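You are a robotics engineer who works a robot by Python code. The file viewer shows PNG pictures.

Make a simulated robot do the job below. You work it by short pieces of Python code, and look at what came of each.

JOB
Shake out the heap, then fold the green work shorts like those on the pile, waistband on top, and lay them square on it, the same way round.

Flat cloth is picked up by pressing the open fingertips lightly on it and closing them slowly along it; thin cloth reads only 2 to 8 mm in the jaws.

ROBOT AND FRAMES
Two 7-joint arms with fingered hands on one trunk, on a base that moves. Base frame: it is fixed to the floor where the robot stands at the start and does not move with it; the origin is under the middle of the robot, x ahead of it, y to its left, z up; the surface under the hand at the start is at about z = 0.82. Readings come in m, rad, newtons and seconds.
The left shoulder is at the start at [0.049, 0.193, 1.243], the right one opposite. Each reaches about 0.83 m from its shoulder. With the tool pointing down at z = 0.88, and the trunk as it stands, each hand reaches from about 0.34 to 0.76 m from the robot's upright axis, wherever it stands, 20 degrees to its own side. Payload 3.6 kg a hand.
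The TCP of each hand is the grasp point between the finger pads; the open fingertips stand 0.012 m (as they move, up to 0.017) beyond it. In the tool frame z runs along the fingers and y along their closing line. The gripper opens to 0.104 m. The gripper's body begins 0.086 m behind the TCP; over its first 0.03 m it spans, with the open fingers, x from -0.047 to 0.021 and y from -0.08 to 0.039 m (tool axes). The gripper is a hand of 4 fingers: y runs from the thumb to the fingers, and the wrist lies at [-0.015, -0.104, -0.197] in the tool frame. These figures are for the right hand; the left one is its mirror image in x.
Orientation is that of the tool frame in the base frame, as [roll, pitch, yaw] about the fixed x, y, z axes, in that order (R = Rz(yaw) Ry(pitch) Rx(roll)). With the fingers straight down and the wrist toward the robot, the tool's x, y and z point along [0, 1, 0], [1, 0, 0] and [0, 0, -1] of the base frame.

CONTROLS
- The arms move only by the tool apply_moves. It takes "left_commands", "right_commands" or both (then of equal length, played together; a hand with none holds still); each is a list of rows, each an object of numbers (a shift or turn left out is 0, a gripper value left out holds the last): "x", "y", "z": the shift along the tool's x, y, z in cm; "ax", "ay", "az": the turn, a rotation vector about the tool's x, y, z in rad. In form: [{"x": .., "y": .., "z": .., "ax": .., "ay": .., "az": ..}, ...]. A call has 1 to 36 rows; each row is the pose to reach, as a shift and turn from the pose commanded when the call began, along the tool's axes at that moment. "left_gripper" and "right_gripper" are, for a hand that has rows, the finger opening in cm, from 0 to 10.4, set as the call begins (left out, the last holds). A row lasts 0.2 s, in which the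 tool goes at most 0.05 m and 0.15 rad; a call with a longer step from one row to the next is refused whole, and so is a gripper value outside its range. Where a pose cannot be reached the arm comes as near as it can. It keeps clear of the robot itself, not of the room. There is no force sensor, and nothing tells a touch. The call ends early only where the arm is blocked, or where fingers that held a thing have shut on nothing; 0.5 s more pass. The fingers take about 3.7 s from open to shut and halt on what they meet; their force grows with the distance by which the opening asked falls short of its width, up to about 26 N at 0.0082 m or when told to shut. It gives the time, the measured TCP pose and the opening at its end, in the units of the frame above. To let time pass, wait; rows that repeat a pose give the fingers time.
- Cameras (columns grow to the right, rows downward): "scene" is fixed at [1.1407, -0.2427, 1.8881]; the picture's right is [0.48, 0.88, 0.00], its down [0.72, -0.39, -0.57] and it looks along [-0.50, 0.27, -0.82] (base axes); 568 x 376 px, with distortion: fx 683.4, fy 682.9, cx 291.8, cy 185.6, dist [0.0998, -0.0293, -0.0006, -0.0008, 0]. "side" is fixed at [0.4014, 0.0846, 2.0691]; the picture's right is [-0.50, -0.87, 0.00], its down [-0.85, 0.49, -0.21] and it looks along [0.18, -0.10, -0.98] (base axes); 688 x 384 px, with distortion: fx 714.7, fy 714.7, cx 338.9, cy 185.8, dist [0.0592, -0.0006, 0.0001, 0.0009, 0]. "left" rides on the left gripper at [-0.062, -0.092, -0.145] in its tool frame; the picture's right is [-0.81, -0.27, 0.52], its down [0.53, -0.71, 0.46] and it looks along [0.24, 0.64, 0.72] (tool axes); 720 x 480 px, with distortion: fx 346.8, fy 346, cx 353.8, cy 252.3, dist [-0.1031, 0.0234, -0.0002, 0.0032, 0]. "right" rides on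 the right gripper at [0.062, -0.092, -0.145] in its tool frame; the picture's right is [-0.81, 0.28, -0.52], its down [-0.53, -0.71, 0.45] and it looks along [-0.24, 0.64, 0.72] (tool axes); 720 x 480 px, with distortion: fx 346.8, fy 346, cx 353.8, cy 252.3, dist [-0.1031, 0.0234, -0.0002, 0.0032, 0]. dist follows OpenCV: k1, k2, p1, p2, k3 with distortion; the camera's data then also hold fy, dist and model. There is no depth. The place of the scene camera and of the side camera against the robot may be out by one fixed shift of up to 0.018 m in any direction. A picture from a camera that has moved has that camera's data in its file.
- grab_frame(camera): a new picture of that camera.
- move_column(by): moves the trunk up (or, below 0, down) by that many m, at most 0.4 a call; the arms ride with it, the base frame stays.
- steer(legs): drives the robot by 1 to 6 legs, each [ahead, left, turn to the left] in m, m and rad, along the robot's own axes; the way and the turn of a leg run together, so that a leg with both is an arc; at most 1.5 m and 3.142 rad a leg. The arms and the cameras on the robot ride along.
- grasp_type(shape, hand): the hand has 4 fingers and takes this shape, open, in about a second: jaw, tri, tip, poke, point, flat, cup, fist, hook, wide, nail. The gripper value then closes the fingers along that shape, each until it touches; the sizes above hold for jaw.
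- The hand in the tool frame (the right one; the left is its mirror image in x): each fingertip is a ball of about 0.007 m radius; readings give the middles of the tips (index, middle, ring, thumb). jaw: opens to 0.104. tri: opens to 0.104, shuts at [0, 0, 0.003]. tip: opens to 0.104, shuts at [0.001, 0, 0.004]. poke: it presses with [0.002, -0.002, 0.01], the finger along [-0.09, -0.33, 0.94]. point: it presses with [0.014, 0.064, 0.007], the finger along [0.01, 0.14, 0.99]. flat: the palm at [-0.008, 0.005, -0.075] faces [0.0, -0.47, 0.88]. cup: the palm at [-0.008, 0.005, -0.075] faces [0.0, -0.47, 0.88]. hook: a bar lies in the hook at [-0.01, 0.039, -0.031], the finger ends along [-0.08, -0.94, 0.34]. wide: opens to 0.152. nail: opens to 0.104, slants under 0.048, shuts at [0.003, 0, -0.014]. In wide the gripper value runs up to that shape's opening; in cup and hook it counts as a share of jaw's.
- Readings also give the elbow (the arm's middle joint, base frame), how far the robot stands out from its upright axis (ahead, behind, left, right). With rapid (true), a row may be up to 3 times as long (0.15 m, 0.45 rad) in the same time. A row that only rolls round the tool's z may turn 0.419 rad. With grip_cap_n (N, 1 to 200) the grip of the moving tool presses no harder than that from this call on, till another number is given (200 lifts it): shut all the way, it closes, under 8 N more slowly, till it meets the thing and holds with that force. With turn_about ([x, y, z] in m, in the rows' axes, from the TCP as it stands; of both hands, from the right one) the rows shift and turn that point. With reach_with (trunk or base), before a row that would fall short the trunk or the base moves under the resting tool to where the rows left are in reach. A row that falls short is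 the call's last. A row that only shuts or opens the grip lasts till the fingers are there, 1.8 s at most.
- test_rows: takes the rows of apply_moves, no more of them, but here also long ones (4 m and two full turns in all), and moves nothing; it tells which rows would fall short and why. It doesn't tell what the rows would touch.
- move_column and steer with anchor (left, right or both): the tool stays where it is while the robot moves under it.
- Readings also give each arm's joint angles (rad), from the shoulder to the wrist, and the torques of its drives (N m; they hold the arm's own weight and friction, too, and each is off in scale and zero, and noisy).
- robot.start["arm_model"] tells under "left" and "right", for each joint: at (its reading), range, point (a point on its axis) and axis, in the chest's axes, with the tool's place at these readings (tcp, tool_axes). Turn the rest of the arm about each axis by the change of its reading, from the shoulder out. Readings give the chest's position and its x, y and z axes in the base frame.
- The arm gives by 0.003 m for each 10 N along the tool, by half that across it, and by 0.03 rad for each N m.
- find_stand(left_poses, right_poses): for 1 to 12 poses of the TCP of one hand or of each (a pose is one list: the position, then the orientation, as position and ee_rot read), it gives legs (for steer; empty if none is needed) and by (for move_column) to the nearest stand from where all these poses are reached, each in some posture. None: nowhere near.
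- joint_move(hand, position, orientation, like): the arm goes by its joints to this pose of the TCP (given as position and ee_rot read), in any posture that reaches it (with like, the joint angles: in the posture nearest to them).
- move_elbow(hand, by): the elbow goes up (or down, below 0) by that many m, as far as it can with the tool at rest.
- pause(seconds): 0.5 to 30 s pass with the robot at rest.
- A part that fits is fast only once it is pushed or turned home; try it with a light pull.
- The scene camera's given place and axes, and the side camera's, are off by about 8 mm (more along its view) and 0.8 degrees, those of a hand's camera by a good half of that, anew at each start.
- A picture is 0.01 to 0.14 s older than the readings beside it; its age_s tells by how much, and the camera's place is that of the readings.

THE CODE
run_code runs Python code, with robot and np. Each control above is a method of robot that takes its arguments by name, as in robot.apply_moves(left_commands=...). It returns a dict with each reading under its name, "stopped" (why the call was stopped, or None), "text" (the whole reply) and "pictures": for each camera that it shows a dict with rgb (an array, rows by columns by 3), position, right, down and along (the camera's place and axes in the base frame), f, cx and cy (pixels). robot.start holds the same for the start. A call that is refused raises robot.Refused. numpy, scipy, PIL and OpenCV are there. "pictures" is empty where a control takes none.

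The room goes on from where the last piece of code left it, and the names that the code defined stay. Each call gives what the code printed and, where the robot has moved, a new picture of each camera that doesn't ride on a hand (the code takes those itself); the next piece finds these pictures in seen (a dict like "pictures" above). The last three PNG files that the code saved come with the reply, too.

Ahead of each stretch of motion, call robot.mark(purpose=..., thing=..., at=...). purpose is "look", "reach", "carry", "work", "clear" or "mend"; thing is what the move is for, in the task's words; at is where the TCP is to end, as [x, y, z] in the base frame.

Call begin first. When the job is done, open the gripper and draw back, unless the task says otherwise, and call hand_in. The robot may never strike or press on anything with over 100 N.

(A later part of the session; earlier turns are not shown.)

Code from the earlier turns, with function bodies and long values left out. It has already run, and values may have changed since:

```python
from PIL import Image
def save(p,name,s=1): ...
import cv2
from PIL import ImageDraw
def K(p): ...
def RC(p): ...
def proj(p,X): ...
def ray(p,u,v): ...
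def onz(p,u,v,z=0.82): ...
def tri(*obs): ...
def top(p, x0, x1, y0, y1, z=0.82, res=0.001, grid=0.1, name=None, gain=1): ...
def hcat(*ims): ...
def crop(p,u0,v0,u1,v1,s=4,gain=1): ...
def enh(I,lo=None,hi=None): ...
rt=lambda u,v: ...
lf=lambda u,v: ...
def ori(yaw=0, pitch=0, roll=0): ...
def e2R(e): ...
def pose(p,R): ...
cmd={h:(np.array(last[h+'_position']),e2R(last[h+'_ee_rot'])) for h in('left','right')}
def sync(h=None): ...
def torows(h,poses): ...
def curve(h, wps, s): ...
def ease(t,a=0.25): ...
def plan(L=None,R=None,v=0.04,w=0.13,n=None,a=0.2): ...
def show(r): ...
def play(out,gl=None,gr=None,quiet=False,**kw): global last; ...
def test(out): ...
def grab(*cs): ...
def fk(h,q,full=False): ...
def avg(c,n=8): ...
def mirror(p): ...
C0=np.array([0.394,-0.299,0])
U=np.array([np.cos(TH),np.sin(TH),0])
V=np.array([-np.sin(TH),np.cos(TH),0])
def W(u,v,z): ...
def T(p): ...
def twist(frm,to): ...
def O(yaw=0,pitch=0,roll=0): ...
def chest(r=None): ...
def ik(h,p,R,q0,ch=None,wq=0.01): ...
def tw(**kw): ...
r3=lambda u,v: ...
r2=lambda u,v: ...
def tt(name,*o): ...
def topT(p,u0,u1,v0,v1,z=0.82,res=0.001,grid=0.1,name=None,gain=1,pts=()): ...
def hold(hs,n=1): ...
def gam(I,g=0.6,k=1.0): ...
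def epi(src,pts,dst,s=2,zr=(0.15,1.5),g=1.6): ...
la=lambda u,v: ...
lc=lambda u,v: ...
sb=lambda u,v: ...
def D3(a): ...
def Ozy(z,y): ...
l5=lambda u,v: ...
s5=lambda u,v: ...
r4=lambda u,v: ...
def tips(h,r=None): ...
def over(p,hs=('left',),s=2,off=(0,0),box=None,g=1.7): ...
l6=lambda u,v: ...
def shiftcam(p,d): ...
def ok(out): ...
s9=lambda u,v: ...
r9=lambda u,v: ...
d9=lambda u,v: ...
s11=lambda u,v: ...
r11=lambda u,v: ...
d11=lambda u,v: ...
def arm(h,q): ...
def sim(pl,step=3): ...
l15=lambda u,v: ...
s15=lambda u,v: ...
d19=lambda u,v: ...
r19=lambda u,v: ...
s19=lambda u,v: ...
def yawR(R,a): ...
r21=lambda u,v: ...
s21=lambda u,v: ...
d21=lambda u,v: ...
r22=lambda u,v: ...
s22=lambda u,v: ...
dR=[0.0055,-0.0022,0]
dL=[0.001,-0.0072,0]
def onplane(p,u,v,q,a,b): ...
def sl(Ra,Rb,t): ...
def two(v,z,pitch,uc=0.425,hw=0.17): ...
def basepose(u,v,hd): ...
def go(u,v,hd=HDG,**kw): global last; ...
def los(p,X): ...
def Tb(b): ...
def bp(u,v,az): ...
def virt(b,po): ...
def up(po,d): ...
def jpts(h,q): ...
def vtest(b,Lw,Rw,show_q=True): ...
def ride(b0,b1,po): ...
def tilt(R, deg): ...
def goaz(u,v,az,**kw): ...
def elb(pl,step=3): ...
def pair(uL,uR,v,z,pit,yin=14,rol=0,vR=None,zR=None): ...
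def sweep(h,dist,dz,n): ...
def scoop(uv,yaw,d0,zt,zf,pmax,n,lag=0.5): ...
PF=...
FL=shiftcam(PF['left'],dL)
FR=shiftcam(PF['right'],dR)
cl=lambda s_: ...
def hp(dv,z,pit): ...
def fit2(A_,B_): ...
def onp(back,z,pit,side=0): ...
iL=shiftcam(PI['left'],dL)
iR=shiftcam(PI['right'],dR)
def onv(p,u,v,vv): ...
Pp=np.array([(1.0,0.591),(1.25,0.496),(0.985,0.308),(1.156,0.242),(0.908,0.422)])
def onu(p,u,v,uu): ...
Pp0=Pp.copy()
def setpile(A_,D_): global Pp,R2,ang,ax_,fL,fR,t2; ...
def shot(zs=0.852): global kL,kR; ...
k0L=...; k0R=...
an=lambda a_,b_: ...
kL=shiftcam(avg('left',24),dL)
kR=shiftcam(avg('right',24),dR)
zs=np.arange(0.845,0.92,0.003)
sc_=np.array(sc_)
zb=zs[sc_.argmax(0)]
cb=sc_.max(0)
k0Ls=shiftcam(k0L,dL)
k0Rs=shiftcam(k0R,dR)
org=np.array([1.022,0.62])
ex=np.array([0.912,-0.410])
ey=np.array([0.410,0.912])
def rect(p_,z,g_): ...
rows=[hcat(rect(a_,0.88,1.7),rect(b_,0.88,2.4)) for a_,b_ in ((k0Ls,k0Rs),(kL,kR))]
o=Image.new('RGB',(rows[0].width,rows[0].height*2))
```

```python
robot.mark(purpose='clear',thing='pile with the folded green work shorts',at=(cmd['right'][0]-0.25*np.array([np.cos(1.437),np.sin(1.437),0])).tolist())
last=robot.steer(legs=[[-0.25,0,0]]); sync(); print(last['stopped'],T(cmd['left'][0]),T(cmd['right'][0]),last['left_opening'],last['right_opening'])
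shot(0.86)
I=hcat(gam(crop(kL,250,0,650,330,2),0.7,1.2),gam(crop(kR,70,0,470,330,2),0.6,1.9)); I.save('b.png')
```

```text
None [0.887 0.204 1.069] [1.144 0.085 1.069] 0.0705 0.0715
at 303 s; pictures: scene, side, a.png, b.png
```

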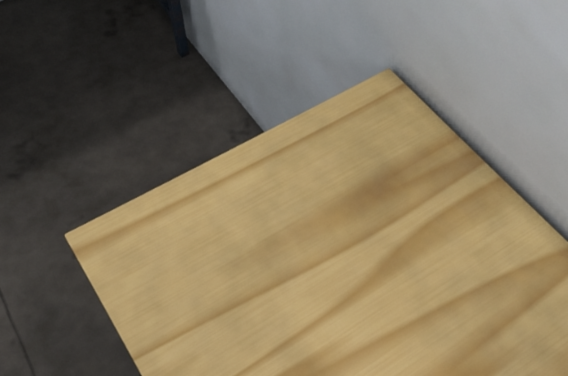

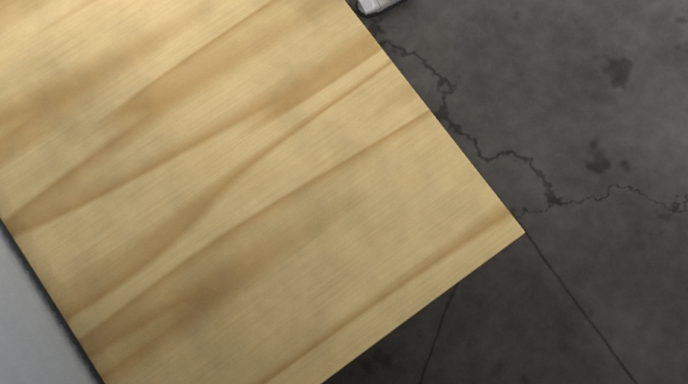

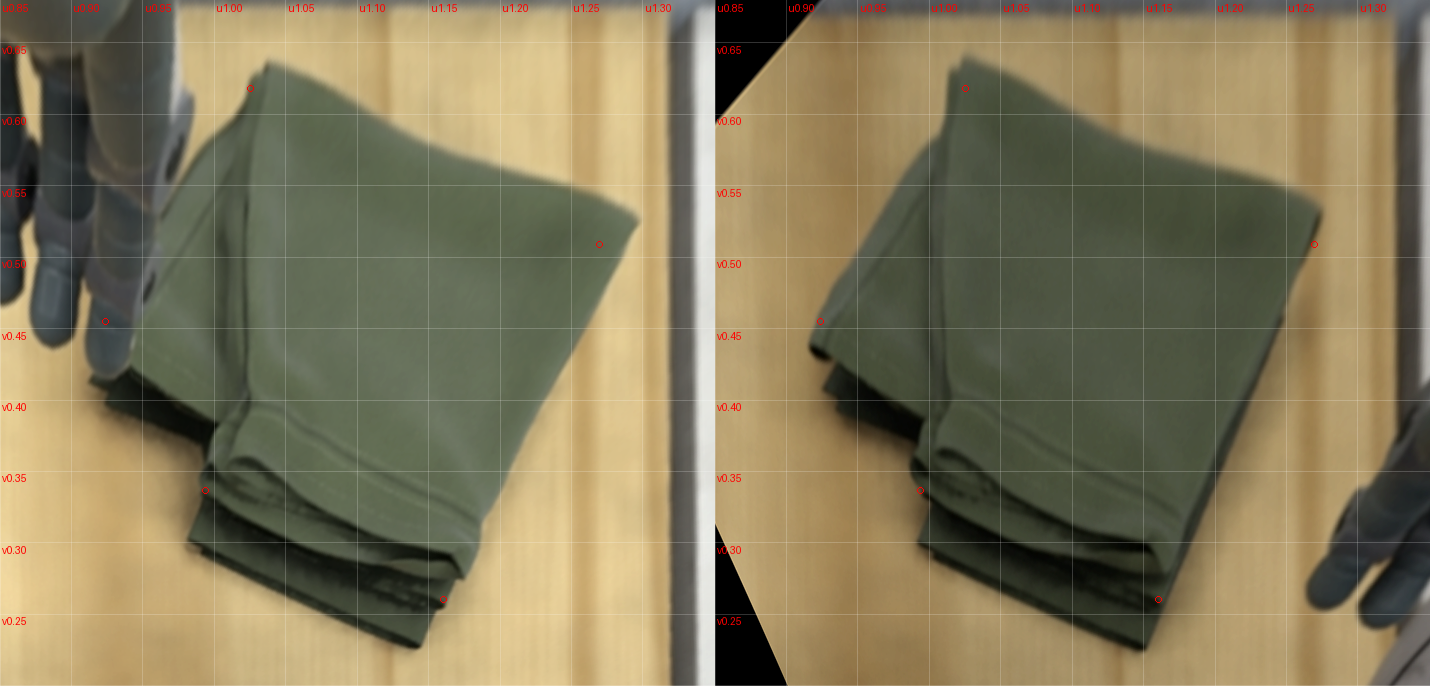

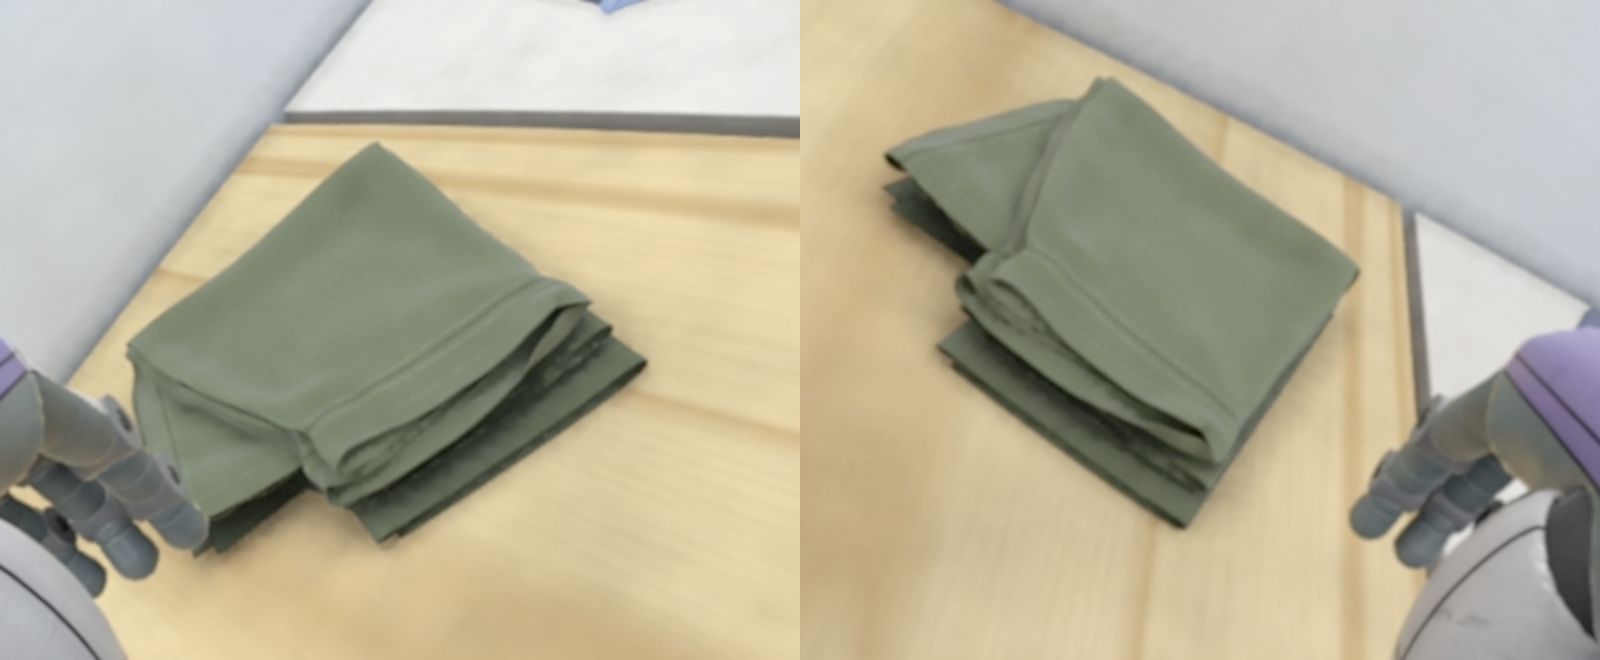

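```python
mL=shiftcam(avg('left',16),dL); mR=shiftcam(avg('right',16),dR)
hcat(gam(crop(mL,500,125,590,205,8),0.5,1.6),gam(crop(mR,225,200,315,280,8),0.45,2.4)).save('a.png')
hcat(gam(crop(mL,385,205,475,285,8),0.5,1.6),gam(crop(mR,105,120,195,200,8),0.45,2.4)).save('b.png')
tt('first: upper B',(iL,411.5,15),(iR,441.3,134)); tt('first: lower B',(iL,415.8,24.5),(iR,434.5,140))
```

```text
first: upper B [1.121 0.191 0.879] [0.2 0.2]
first: lower B [1.117 0.185 0.868] [0. 0.]
at 303 s; pictures: a.png, b.png
```

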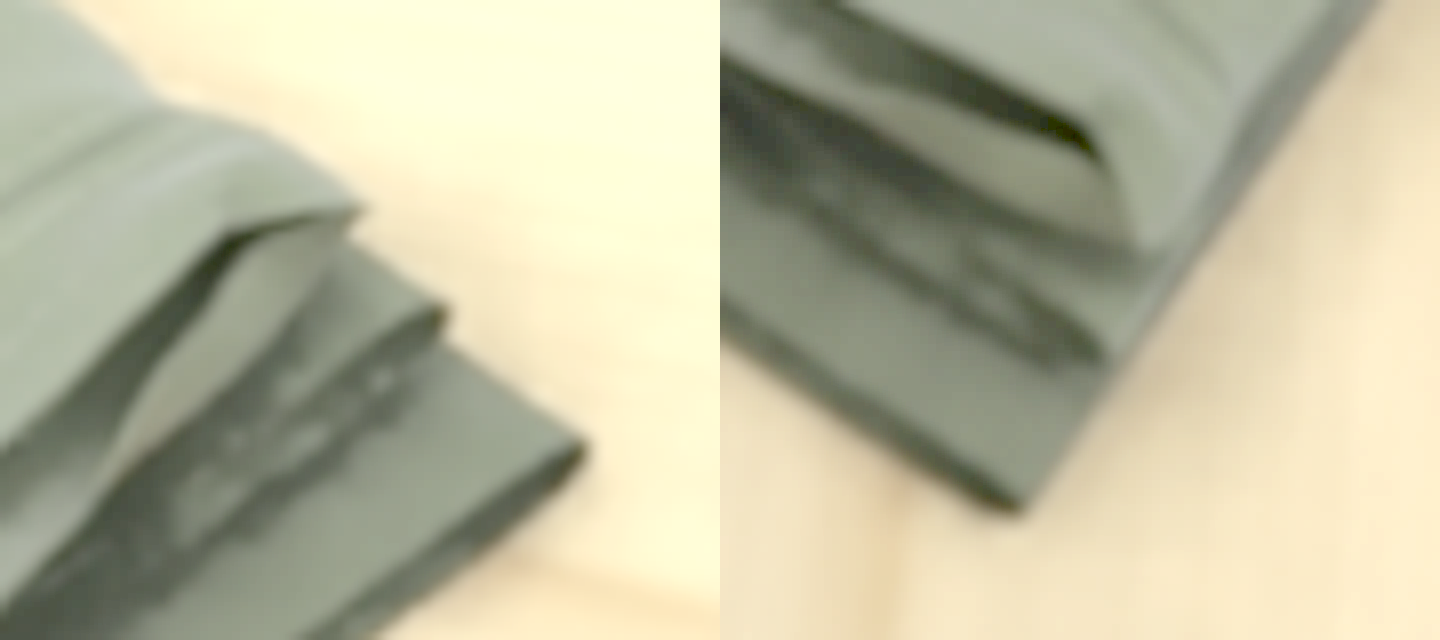

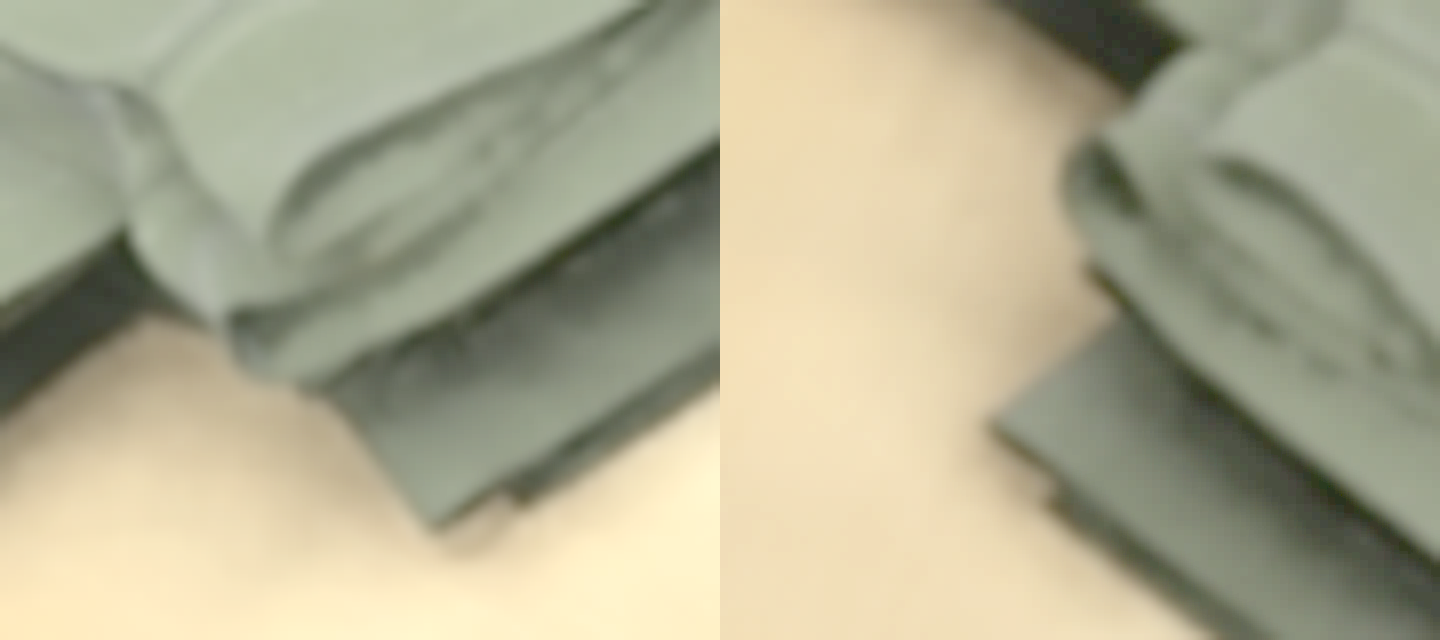

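```python
cz=lambda x0,y0,x,y:(x0+x/8-0.5,y0+y/8-0.5)
lo=tt('lower B',(mL,*cz(500,125,588,442)),(mR,*cz(225,200,1026-720,506)))
upB=tt('upper B',(mL,*cz(500,125,447,307)),(mR,*cz(225,200,1108-720,352)))
myB=tt('my B',(mL,*cz(500,125,364,208)),(mR,*cz(225,200,1145-720,250)))
loC=tt('lower C',(mL,*cz(385,205,432,527)),(mR,*cz(105,120,990-720,422)))
print('first upper B',T(onz(iL,411.5,15,upB[2])),T(onz(iR,441.3,134,upB[2])),'first lower B',T(onz(iL,415.8,24.5,lo[2])),T(onz(iR,434.5,140,lo[2])))
for z in (0.835,0.84): print(z,'lower B now',T(onz(mL,*cz(500,125,588,442),z)),T(onz(mR,*cz(225,200,306,506),z)),'first',T(onz(iL,415.8,24.5,z)),T(onz(iR,434.5,140,z)))
for z in (0.85,): print(z,'upper B now',T(onz(mL,*cz(500,125,447,307),z)),T(onz(mR,*cz(225,200,388,352),z)),'first',T(onz(iL,411.5,15,z)),T(onz(iR,441.3,134,z)))
```

```text
lower B [1.154 0.234 0.846] [1.5 1.5]
upper B [1.16  0.256 0.862] [1.1 1.1]
my B [1.159 0.265 0.88 ] [0.2 0.2]
lower C [0.987 0.318 0.837] [1. 1.]
first upper B [1.145 0.218 0.862] [1.14  0.219 0.862] first lower B [1.145 0.218 0.846] [1.14  0.22  0.846]
0.835 lower B now [1.161 0.237 0.835] [1.158 0.242 0.835] first [1.159 0.234 0.835] [1.152 0.237 0.835]
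0.84 lower B now [1.157 0.235 0.84 ] [1.157 0.239 0.84 ] first [1.153 0.227 0.84 ] [1.147 0.23  0.84 ]
0.85 upper B now [1.168 0.26  0.85 ] [1.164 0.265 0.85 ] first [1.161 0.237 0.85 ] [1.153 0.239 0.85 ]
at 303 s; pictures: none, as the robot has not moved
```

```python
def fing(x_,y_,z,pit,yaw):
    R_=O(yaw,pit,0); q_=org+x_*ex+y_*ey; return (W(q_[0],q_[1],z)-R_@np.array([0,0.059,0.0035]),R_)
xL,xR=0.068,0.215
def both(dy,z,f=0.0,pit=-25):
    return (fing(xL-0.010*f,dy-f*0.031,z,pit,-24.2+3.4*f-3),fing(xR-0.012*f,dy-f*0.022,z,pit,-24.2+3.4*f+3))
for b in [(0.96,-0.14,76),(0.98,-0.14,78)]:
    a=both(0.03,0.93); c=both(0.03,0.8435); e=both(0.013,0.8435,1)
    print(b,vtest(bp(*b),[a[0],c[0]],[a[1],c[1]]))
print(T(c[0][0]),T(c[1][0]),'thumb',T(c[0][0]+c[0][1]@[0,-0.059,0.003]))
```

```text
(0.96, -0.14, 76) (11 rows) left hand would fall short: row 6, 7, 8, 9, 10, 11 (row 6: the arm is stretched; short by 0.02 m and 0.035 rad; no clear posture reaches the last pose from here; it does with the base 0.1 m ahead and 0.0 to the left; it does with  || right hand would fall short: row 8 (row 8: the arm is stretched; short by 0.018 m and 0.017 rad; another posture of the arm reaches the last pose; with reach_with the robot looks for a place from which the rows are in reach)
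      left q [ 2.09 -0.11 -1.11  0.19  1.09 -1.33  0.05] e 0.034 elbow [0.917 0.267 1.096] wrist [1.037 0.531 1.094]
      right q [ 2.12 -0.04 -1.37  0.19  1.29 -1.39  0.38] e 0.001 elbow [1.194 0.206 1.097] wrist [1.221 0.494 1.095]
(0.98, -0.14, 78) (11 rows) left hand would fall short: row 6, 7, 8, 9, 10, 11 (row 6: the arm is stretched; short by 0.02 m and 0.052 rad; no clear posture reaches the last pose from here; it does with the base 0.1 m ahead and 0.0 to the left; it does with 
      left q [ 2.09 -0.12 -1.08  0.19  1.06 -1.33  0.02] e 0.034 elbow [0.926 0.264 1.096] wrist [1.038 0.531 1.094]
      right q [ 2.09  0.11 -1.39  0.52  1.28 -1.44  0.57] e 0.000 elbow [1.25  0.207 1.088] wrist [1.221 0.495 1.095]
[1.073 0.573 0.872] [1.212 0.511 0.872] thumb [1.048 0.525 0.894]
at 303 s; pictures: scene, side
```

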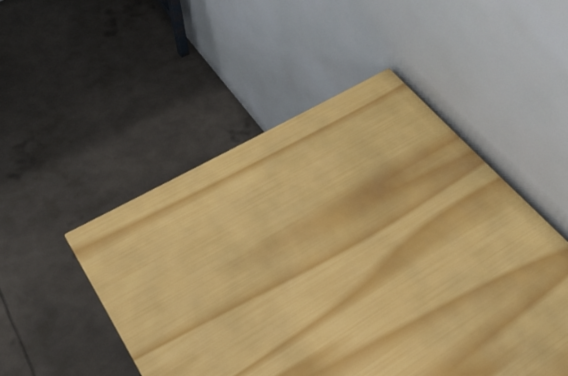

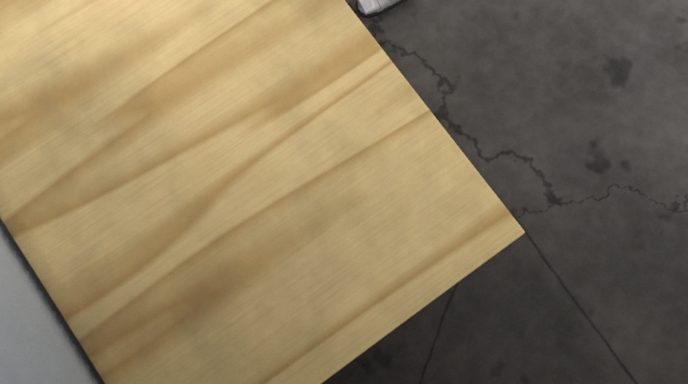

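```python
def fing(x_,y_,z,pit,yaw):
    R_=O(yaw,pit,0); q_=org+x_*ex+y_*ey; return (W(q_[0],q_[1],z)-R_@tipW,R_)
tipW=np.array([0,0.084,-0.013])
a=both(0.03,0.93,0,-18); c=both(0.03,0.8435,0,-18)
res=vtest(bp(0.97,-0.142,77),[a[0],c[0]],[a[1],c[1]]); print(res)
if 'every row' in res:
    robot.mark(purpose='mend',thing='upper pair of the pile, slid 3 cm: square it up again with the folded shorts on it',at=c[1][0].tolist())
    robot.grasp_type(shape='wide',hand='left'); last=robot.grasp_type(shape='wide',hand='right'); sync()
    print(last['left_fingertips'],last['right_fingertips'],last['left_opening'],last['right_opening'])
```

```text
(10 rows) every row is in reach
      left q [ 1.96  0.08 -1.09  0.63  1.01 -1.37  0.22] e 0.000 elbow [0.863 0.28  1.056] wrist [1.027 0.518 1.077]
      right q [ 2.04  0.35 -1.44  1.08  1.18 -1.39  0.89] e 0.000 elbow [1.314 0.174 1.071] wrist [1.2   0.44  1.077]
[[-0.0063, 0.0817, -0.0147], [0.0115, 0.0822, -0.0128], [0.0283, 0.0842, -0.0175], [0.0001, -0.0834, -0.0149]] [[0.0057, 0.0816, -0.0125], [-0.0109, 0.0798, -0.0095], [-0.0282, 0.082, -0.0145], [-0.0027, -0.0822, -0.0131]] 0.1515 0.1476
at 305 s; pictures: scene, side
```

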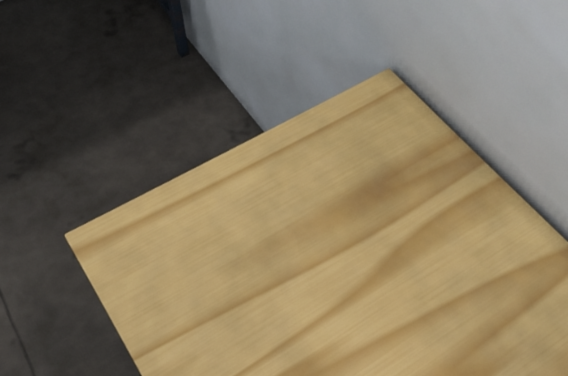

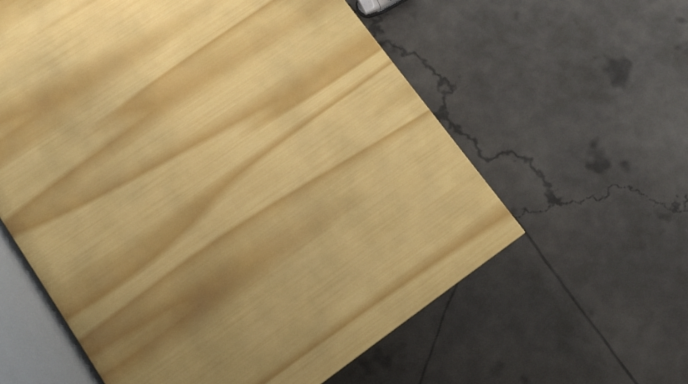

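```python
import inspect
tipW=np.array([0,0.0815,-0.0125])
shot(0.852)
print(xL,xR,org,ex,ey)
print(Pp)
print(Pp0)
```

```text
0.068 0.215 [1.022 0.62 ] [ 0.912 -0.41 ] [0.41  0.912]
[[1.026 0.618]
 [1.269 0.509]
 [0.994 0.337]
 [1.16  0.261]
 [0.924 0.455]]
[[1.    0.591]
 [1.25  0.496]
 [0.985 0.308]
 [1.156 0.242]
 [0.908 0.422]]
at 305 s; pictures: b.png, a.png
```

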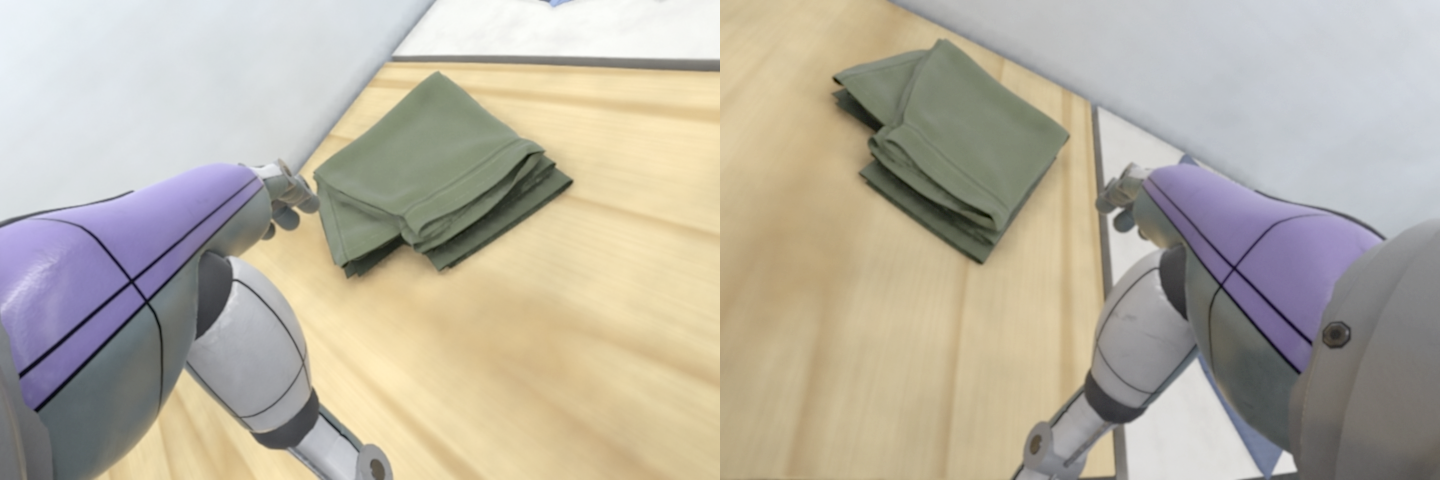

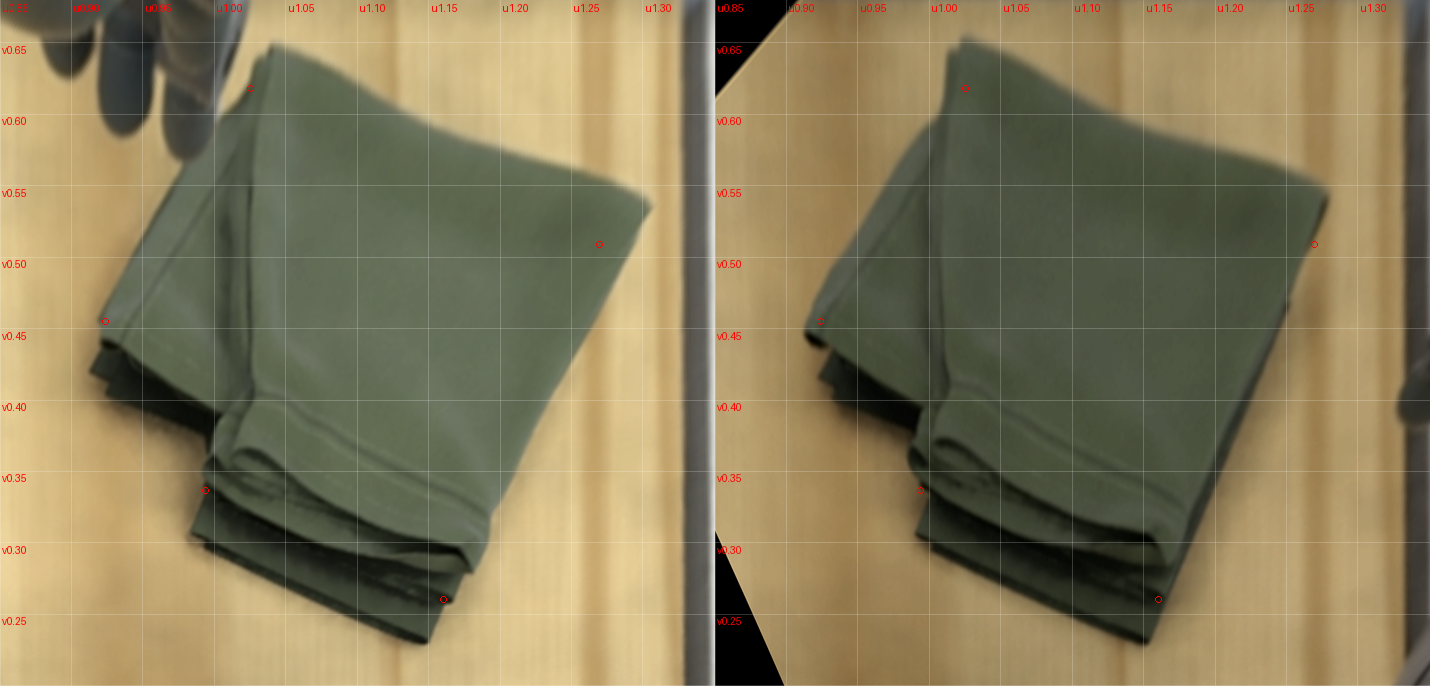

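```python
a=both(0.03,0.93,0,-18); c=both(0.03,0.8435,0,-18); e_=both(0.013,0.8435,1,-18)
b=bp(0.97,-0.142,77)
print(vtest(b,[a[0],c[0],e_[0]],[a[1],c[1],e_[1]]))
for p_ in (a,c,e_): print([np.round(T(x[0]),3) for x in p_])
```

```text
(12 rows) every row is in reach
      left q [ 1.86  0.29 -1.09  1.1   0.98 -1.49  0.48] e 0.000 elbow [0.798 0.281 1.027] wrist [1.005 0.476 1.077]
      right q [ 2.02  0.41 -1.45  1.29  1.17 -1.42  0.97] e 0.000 elbow [1.332 0.163 1.068] wrist [1.181 0.41  1.077]
[array([1.059, 0.547, 0.943]), array([1.201, 0.483, 0.943])]
[array([1.059, 0.547, 0.857]), array([1.201, 0.483, 0.857])]
[array([1.035, 0.505, 0.857]), array([1.179, 0.451, 0.857])]
at 305 s; pictures: scene, side
```

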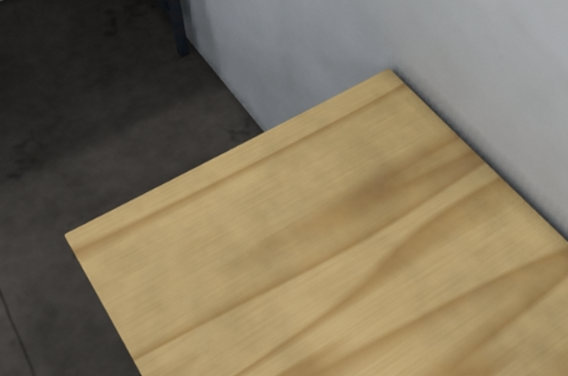

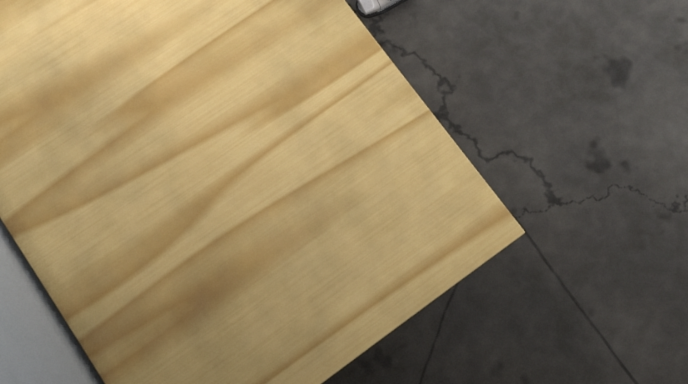

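```python
robot.mark(purpose='mend',thing='upper pair of the pile, slid 3 cm',at=[float(x) for x in c[0][0]])
goaz(0.97,-0.142,77)
sync()
print(T(np.r_[last['robot x, y, heading'][:2],0]),last['robot x, y, heading'])
print(last['left_fingertips'],last['right_fingertips'])
pl=plan(L=[a[0]],R=[a[1]],v=0.035)
print(ok(pl)); elb(pl)
```

```text
leg [ 0.237 -0.014  0.009]
None base [ 0.966 -0.142  0.   ] 1.455 L [0.947 0.434 1.069] R [1.205 0.318 1.069]
[ 0.966 -0.142  0.   ] [1.3695, -0.3473, 1.455]
[[-0.0063, 0.0817, -0.0147], [0.0115, 0.0822, -0.0128], [0.0283, 0.0842, -0.0175], [0.0001, -0.0834, -0.0149]] [[0.006, 0.0819, -0.015], [-0.0107, 0.0825, -0.0134], [-0.0283, 0.0834, -0.0173], [0.0005, -0.083, -0.0147]]
True
left elbow min z [0.746 0.288 1.082] end [0.872 0.283 1.105] q [ 2.12  0.05 -1.06  0.57  1.05 -1.49  0.19] e 0.000
right elbow min z [1.311 0.179 1.114] end [1.311 0.179 1.114] q [ 2.17  0.34 -1.39  1.05  1.25 -1.53  0.85] e 0.000
at 307 s; pictures: scene, side
```

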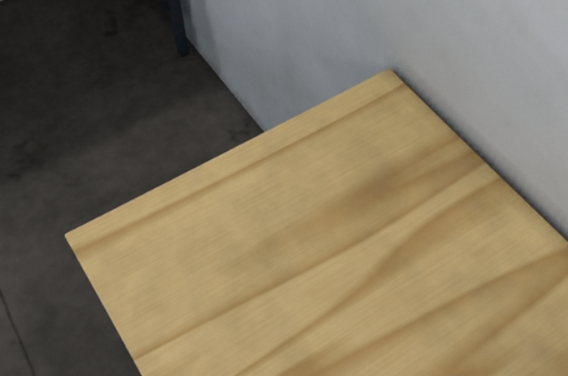

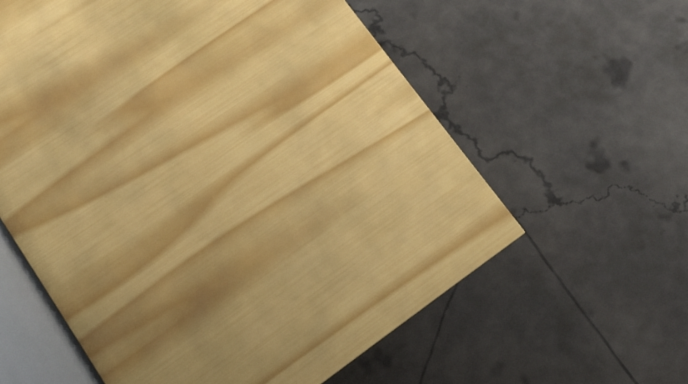

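```python
tipW=np.array([0,0.082,-0.014])
a=both(0.03,0.93,0,-18)
pl=plan(L=[a[0]],R=[a[1]],v=0.035)
if ok(pl):
    play(pl)
    shot(0.852)
```

```text
t=309.1 stopped: None
  left [1.395 0.346 0.942] err [-0.3 -0.3  0.2] rot err 0.003 open 0.1515 q [ 2.1   0.06 -1.04  0.61  1.03 -1.5   0.21]
  right [1.543 0.296 0.942] err [ 0.2 -0.6 -0.5] rot err 0.004 open 0.1518 q [ 2.16  0.34 -1.38  1.06  1.24 -1.53  0.85]
at 309 s; pictures: scene, side, b.png, a.png
```

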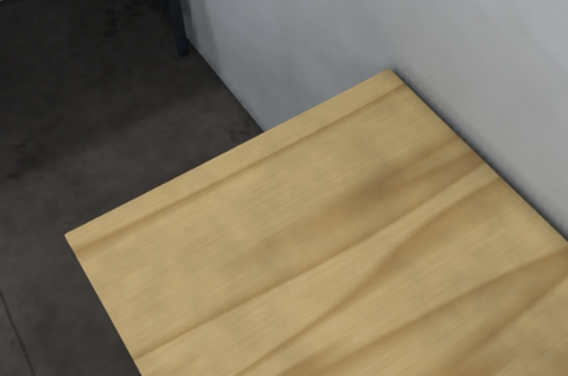

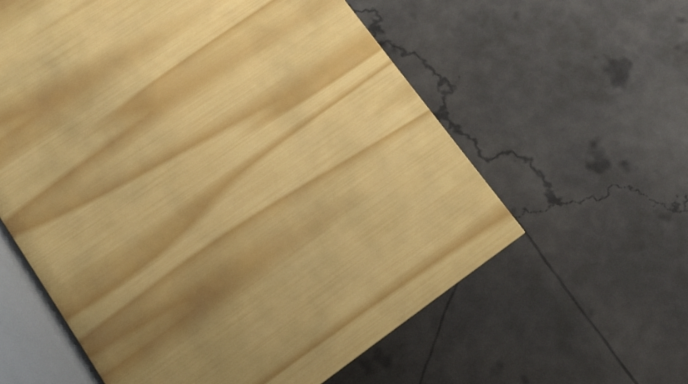

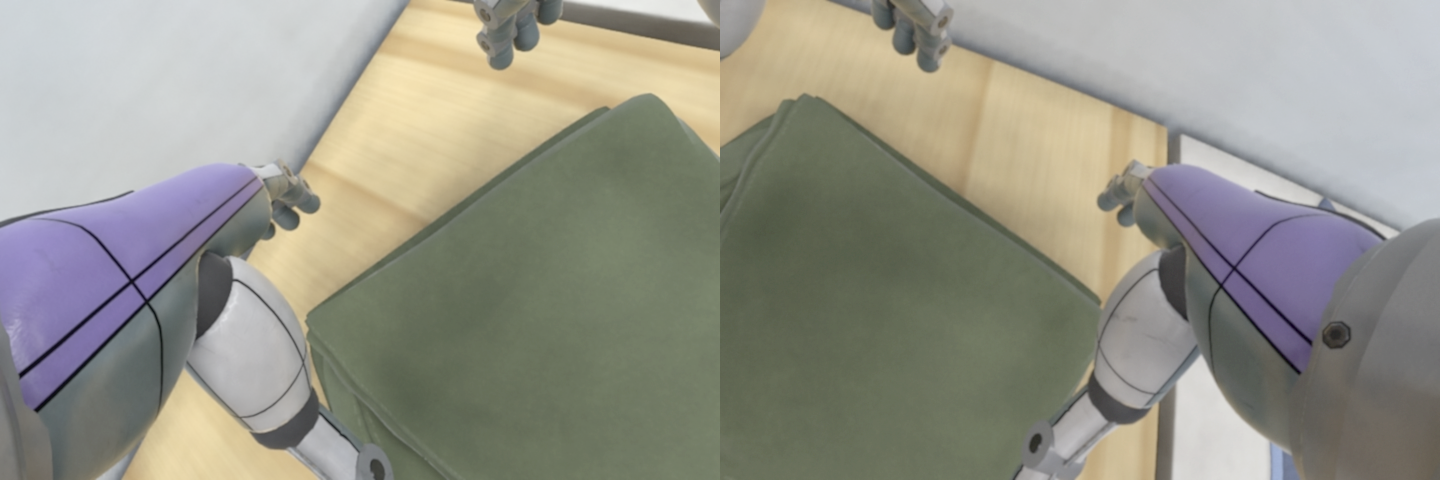

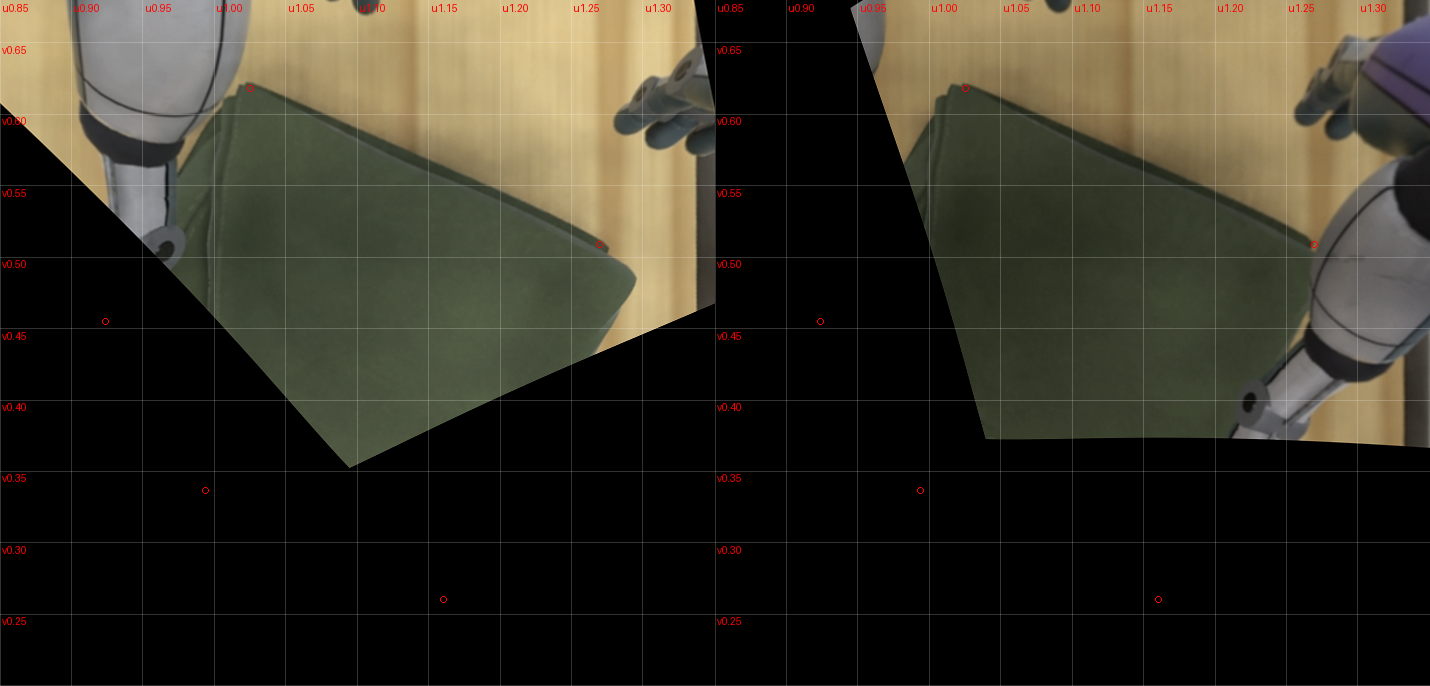

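```python
m=both(0.029,0.862,0,-18); c=both(0.024,0.8440,0,-18); c2=both(0.015,0.8435,0,-18)
pl=plan(L=[m[0],c[0],c2[0]],R=[m[1],c[1],c2[1]],v=0.018)
if ok(pl):
    elb(pl)
    play(pl)
    shot(0.846)
    print(last['left_fingertips'],last['right_fingertips'])
```

```text
left elbow min z [0.838 0.284 1.042] end [0.838 0.284 1.042] q [ 1.91  0.16 -1.08  0.82  0.99 -1.42  0.31] e 0.000
right elbow min z [1.325 0.169 1.068] end [1.325 0.169 1.068] q [ 2.02  0.39 -1.44  1.18  1.16 -1.42  0.96] e 0.000
t=311.0 stopped: None
  left [1.391 0.333 0.856] err [-0.1  0.6  0.6] rot err 0.006 open 0.1515 q [ 1.92  0.17 -1.1   0.83  1.01 -1.41  0.32]
  right [1.538 0.282 0.856] err [0.1 0.3 0.3] rot err 0.001 open 0.1518 q [ 2.03  0.39 -1.45  1.18  1.18 -1.41  0.96]
[[-0.0063, 0.0817, -0.0147], [0.0115, 0.0822, -0.0128], [0.0283, 0.0842, -0.0175], [0.0001, -0.0834, -0.0149]] [[0.006, 0.0819, -0.015], [-0.0107, 0.0825, -0.0134], [-0.0283, 0.0834, -0.0173], [0.0005, -0.083, -0.0147]]
at 311 s; pictures: scene, side, b.png, a.png
```

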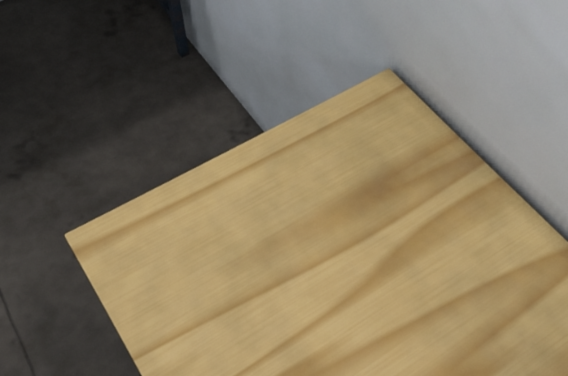

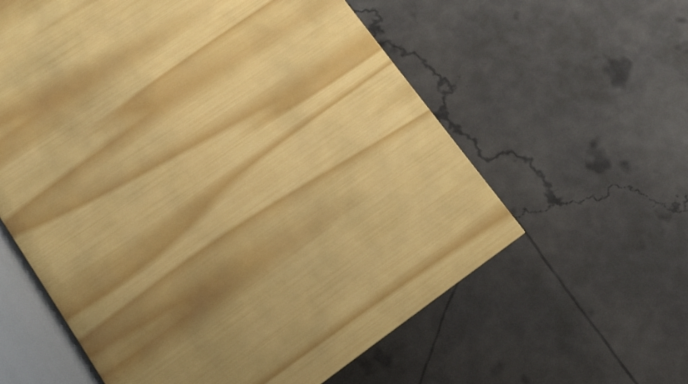

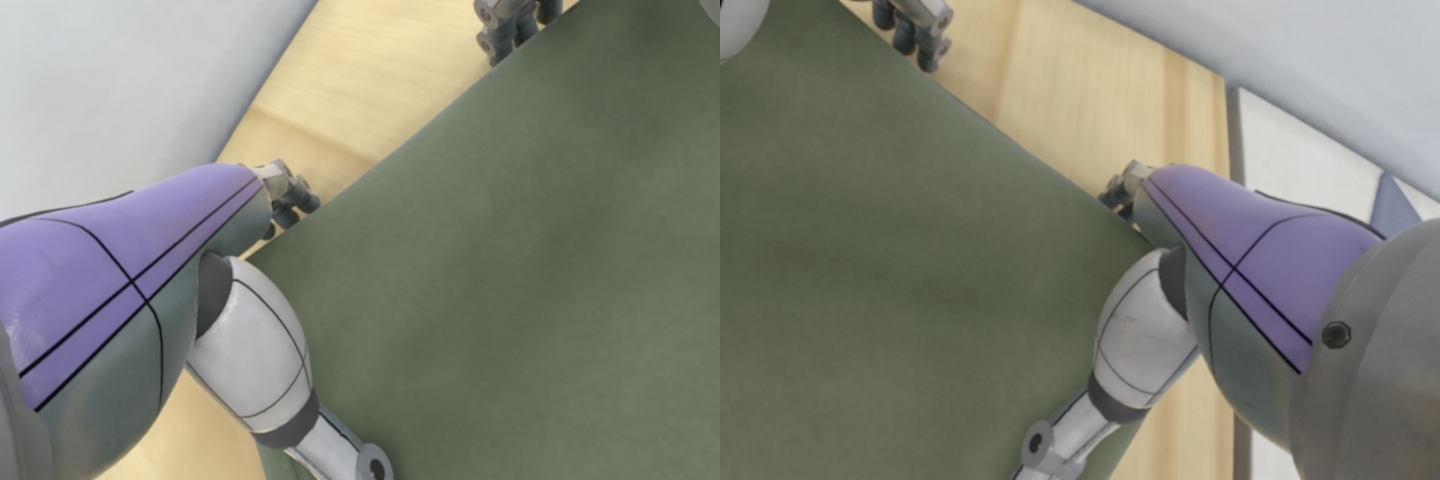

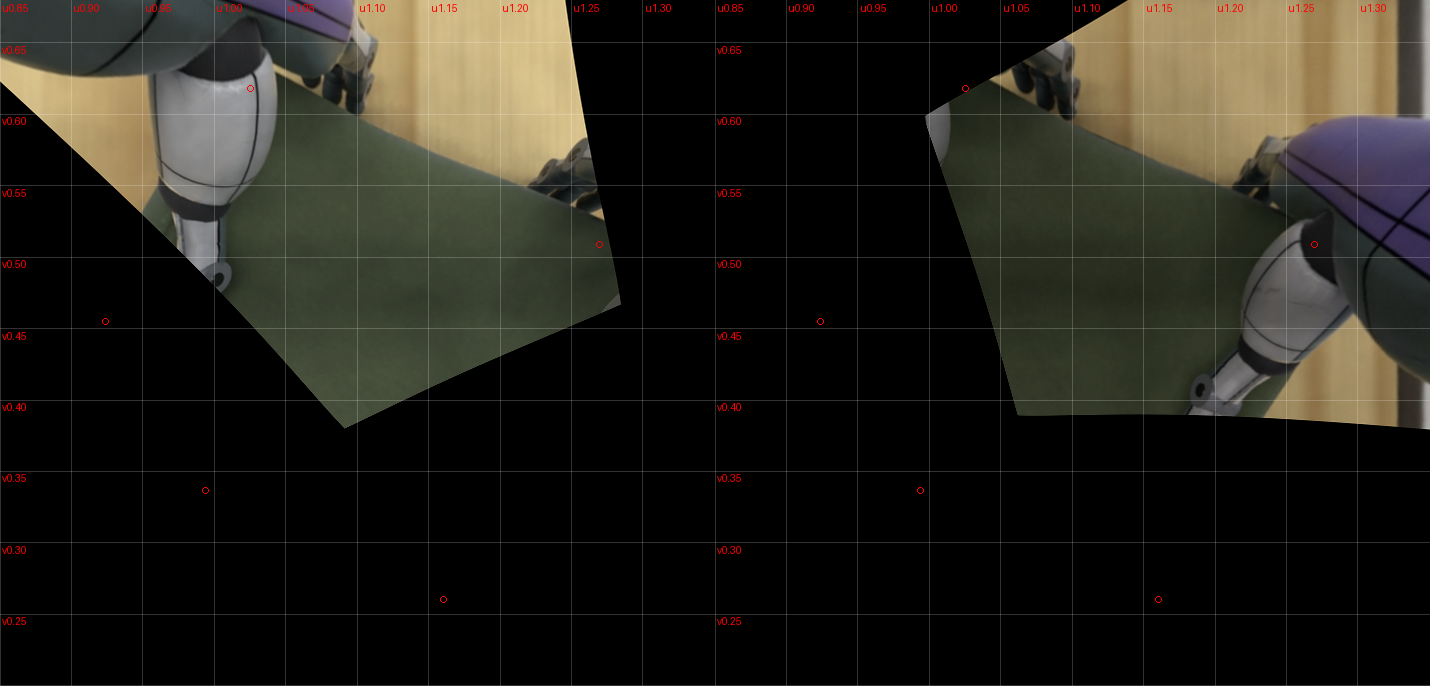

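```python
kL0,kR0=kL,kR
w1=both(0.013,0.8435,0.1,-18); w2=both(0.013,0.8435,0.5,-18)
pl=plan(L=[w1[0],w2[0]],R=[w1[1],w2[1]],v=0.004)
if ok(pl):
    play(pl)
    shot(0.846)
    print(last['left_fingertips'],last['right_fingertips'])
    print(last['left_joint torques'],last['right_joint torques'])
```

```text
t=313.2 stopped: None
  left [1.383 0.317 0.856] err [0.1 0.5 0.4] rot err 0.005 open 0.1511 q [ 1.88  0.24 -1.1   1.    0.99 -1.46  0.42]
  right [1.531 0.271 0.855] err [ 0.1  0.1 -0.4] rot err 0.005 open 0.152 q [ 2.03  0.41 -1.45  1.25  1.17 -1.42  0.98]
[[-0.006, 0.0817, -0.0141], [0.0096, 0.083, -0.013], [0.0283, 0.0842, -0.0175], [0.0001, -0.0834, -0.0149]] [[0.006, 0.0819, -0.015], [-0.0107, 0.0825, -0.0134], [-0.0283, 0.0834, -0.0173], [0.0005, -0.083, -0.0147]]
[16.35, -0.04, 5.92, 1.17, 0.14, -0.21, 0.02] [17.65, -0.86, 6.44, 1.2, 0.02, -0.02, -0.1]
at 313 s; pictures: scene, side, b.png, a.png
```

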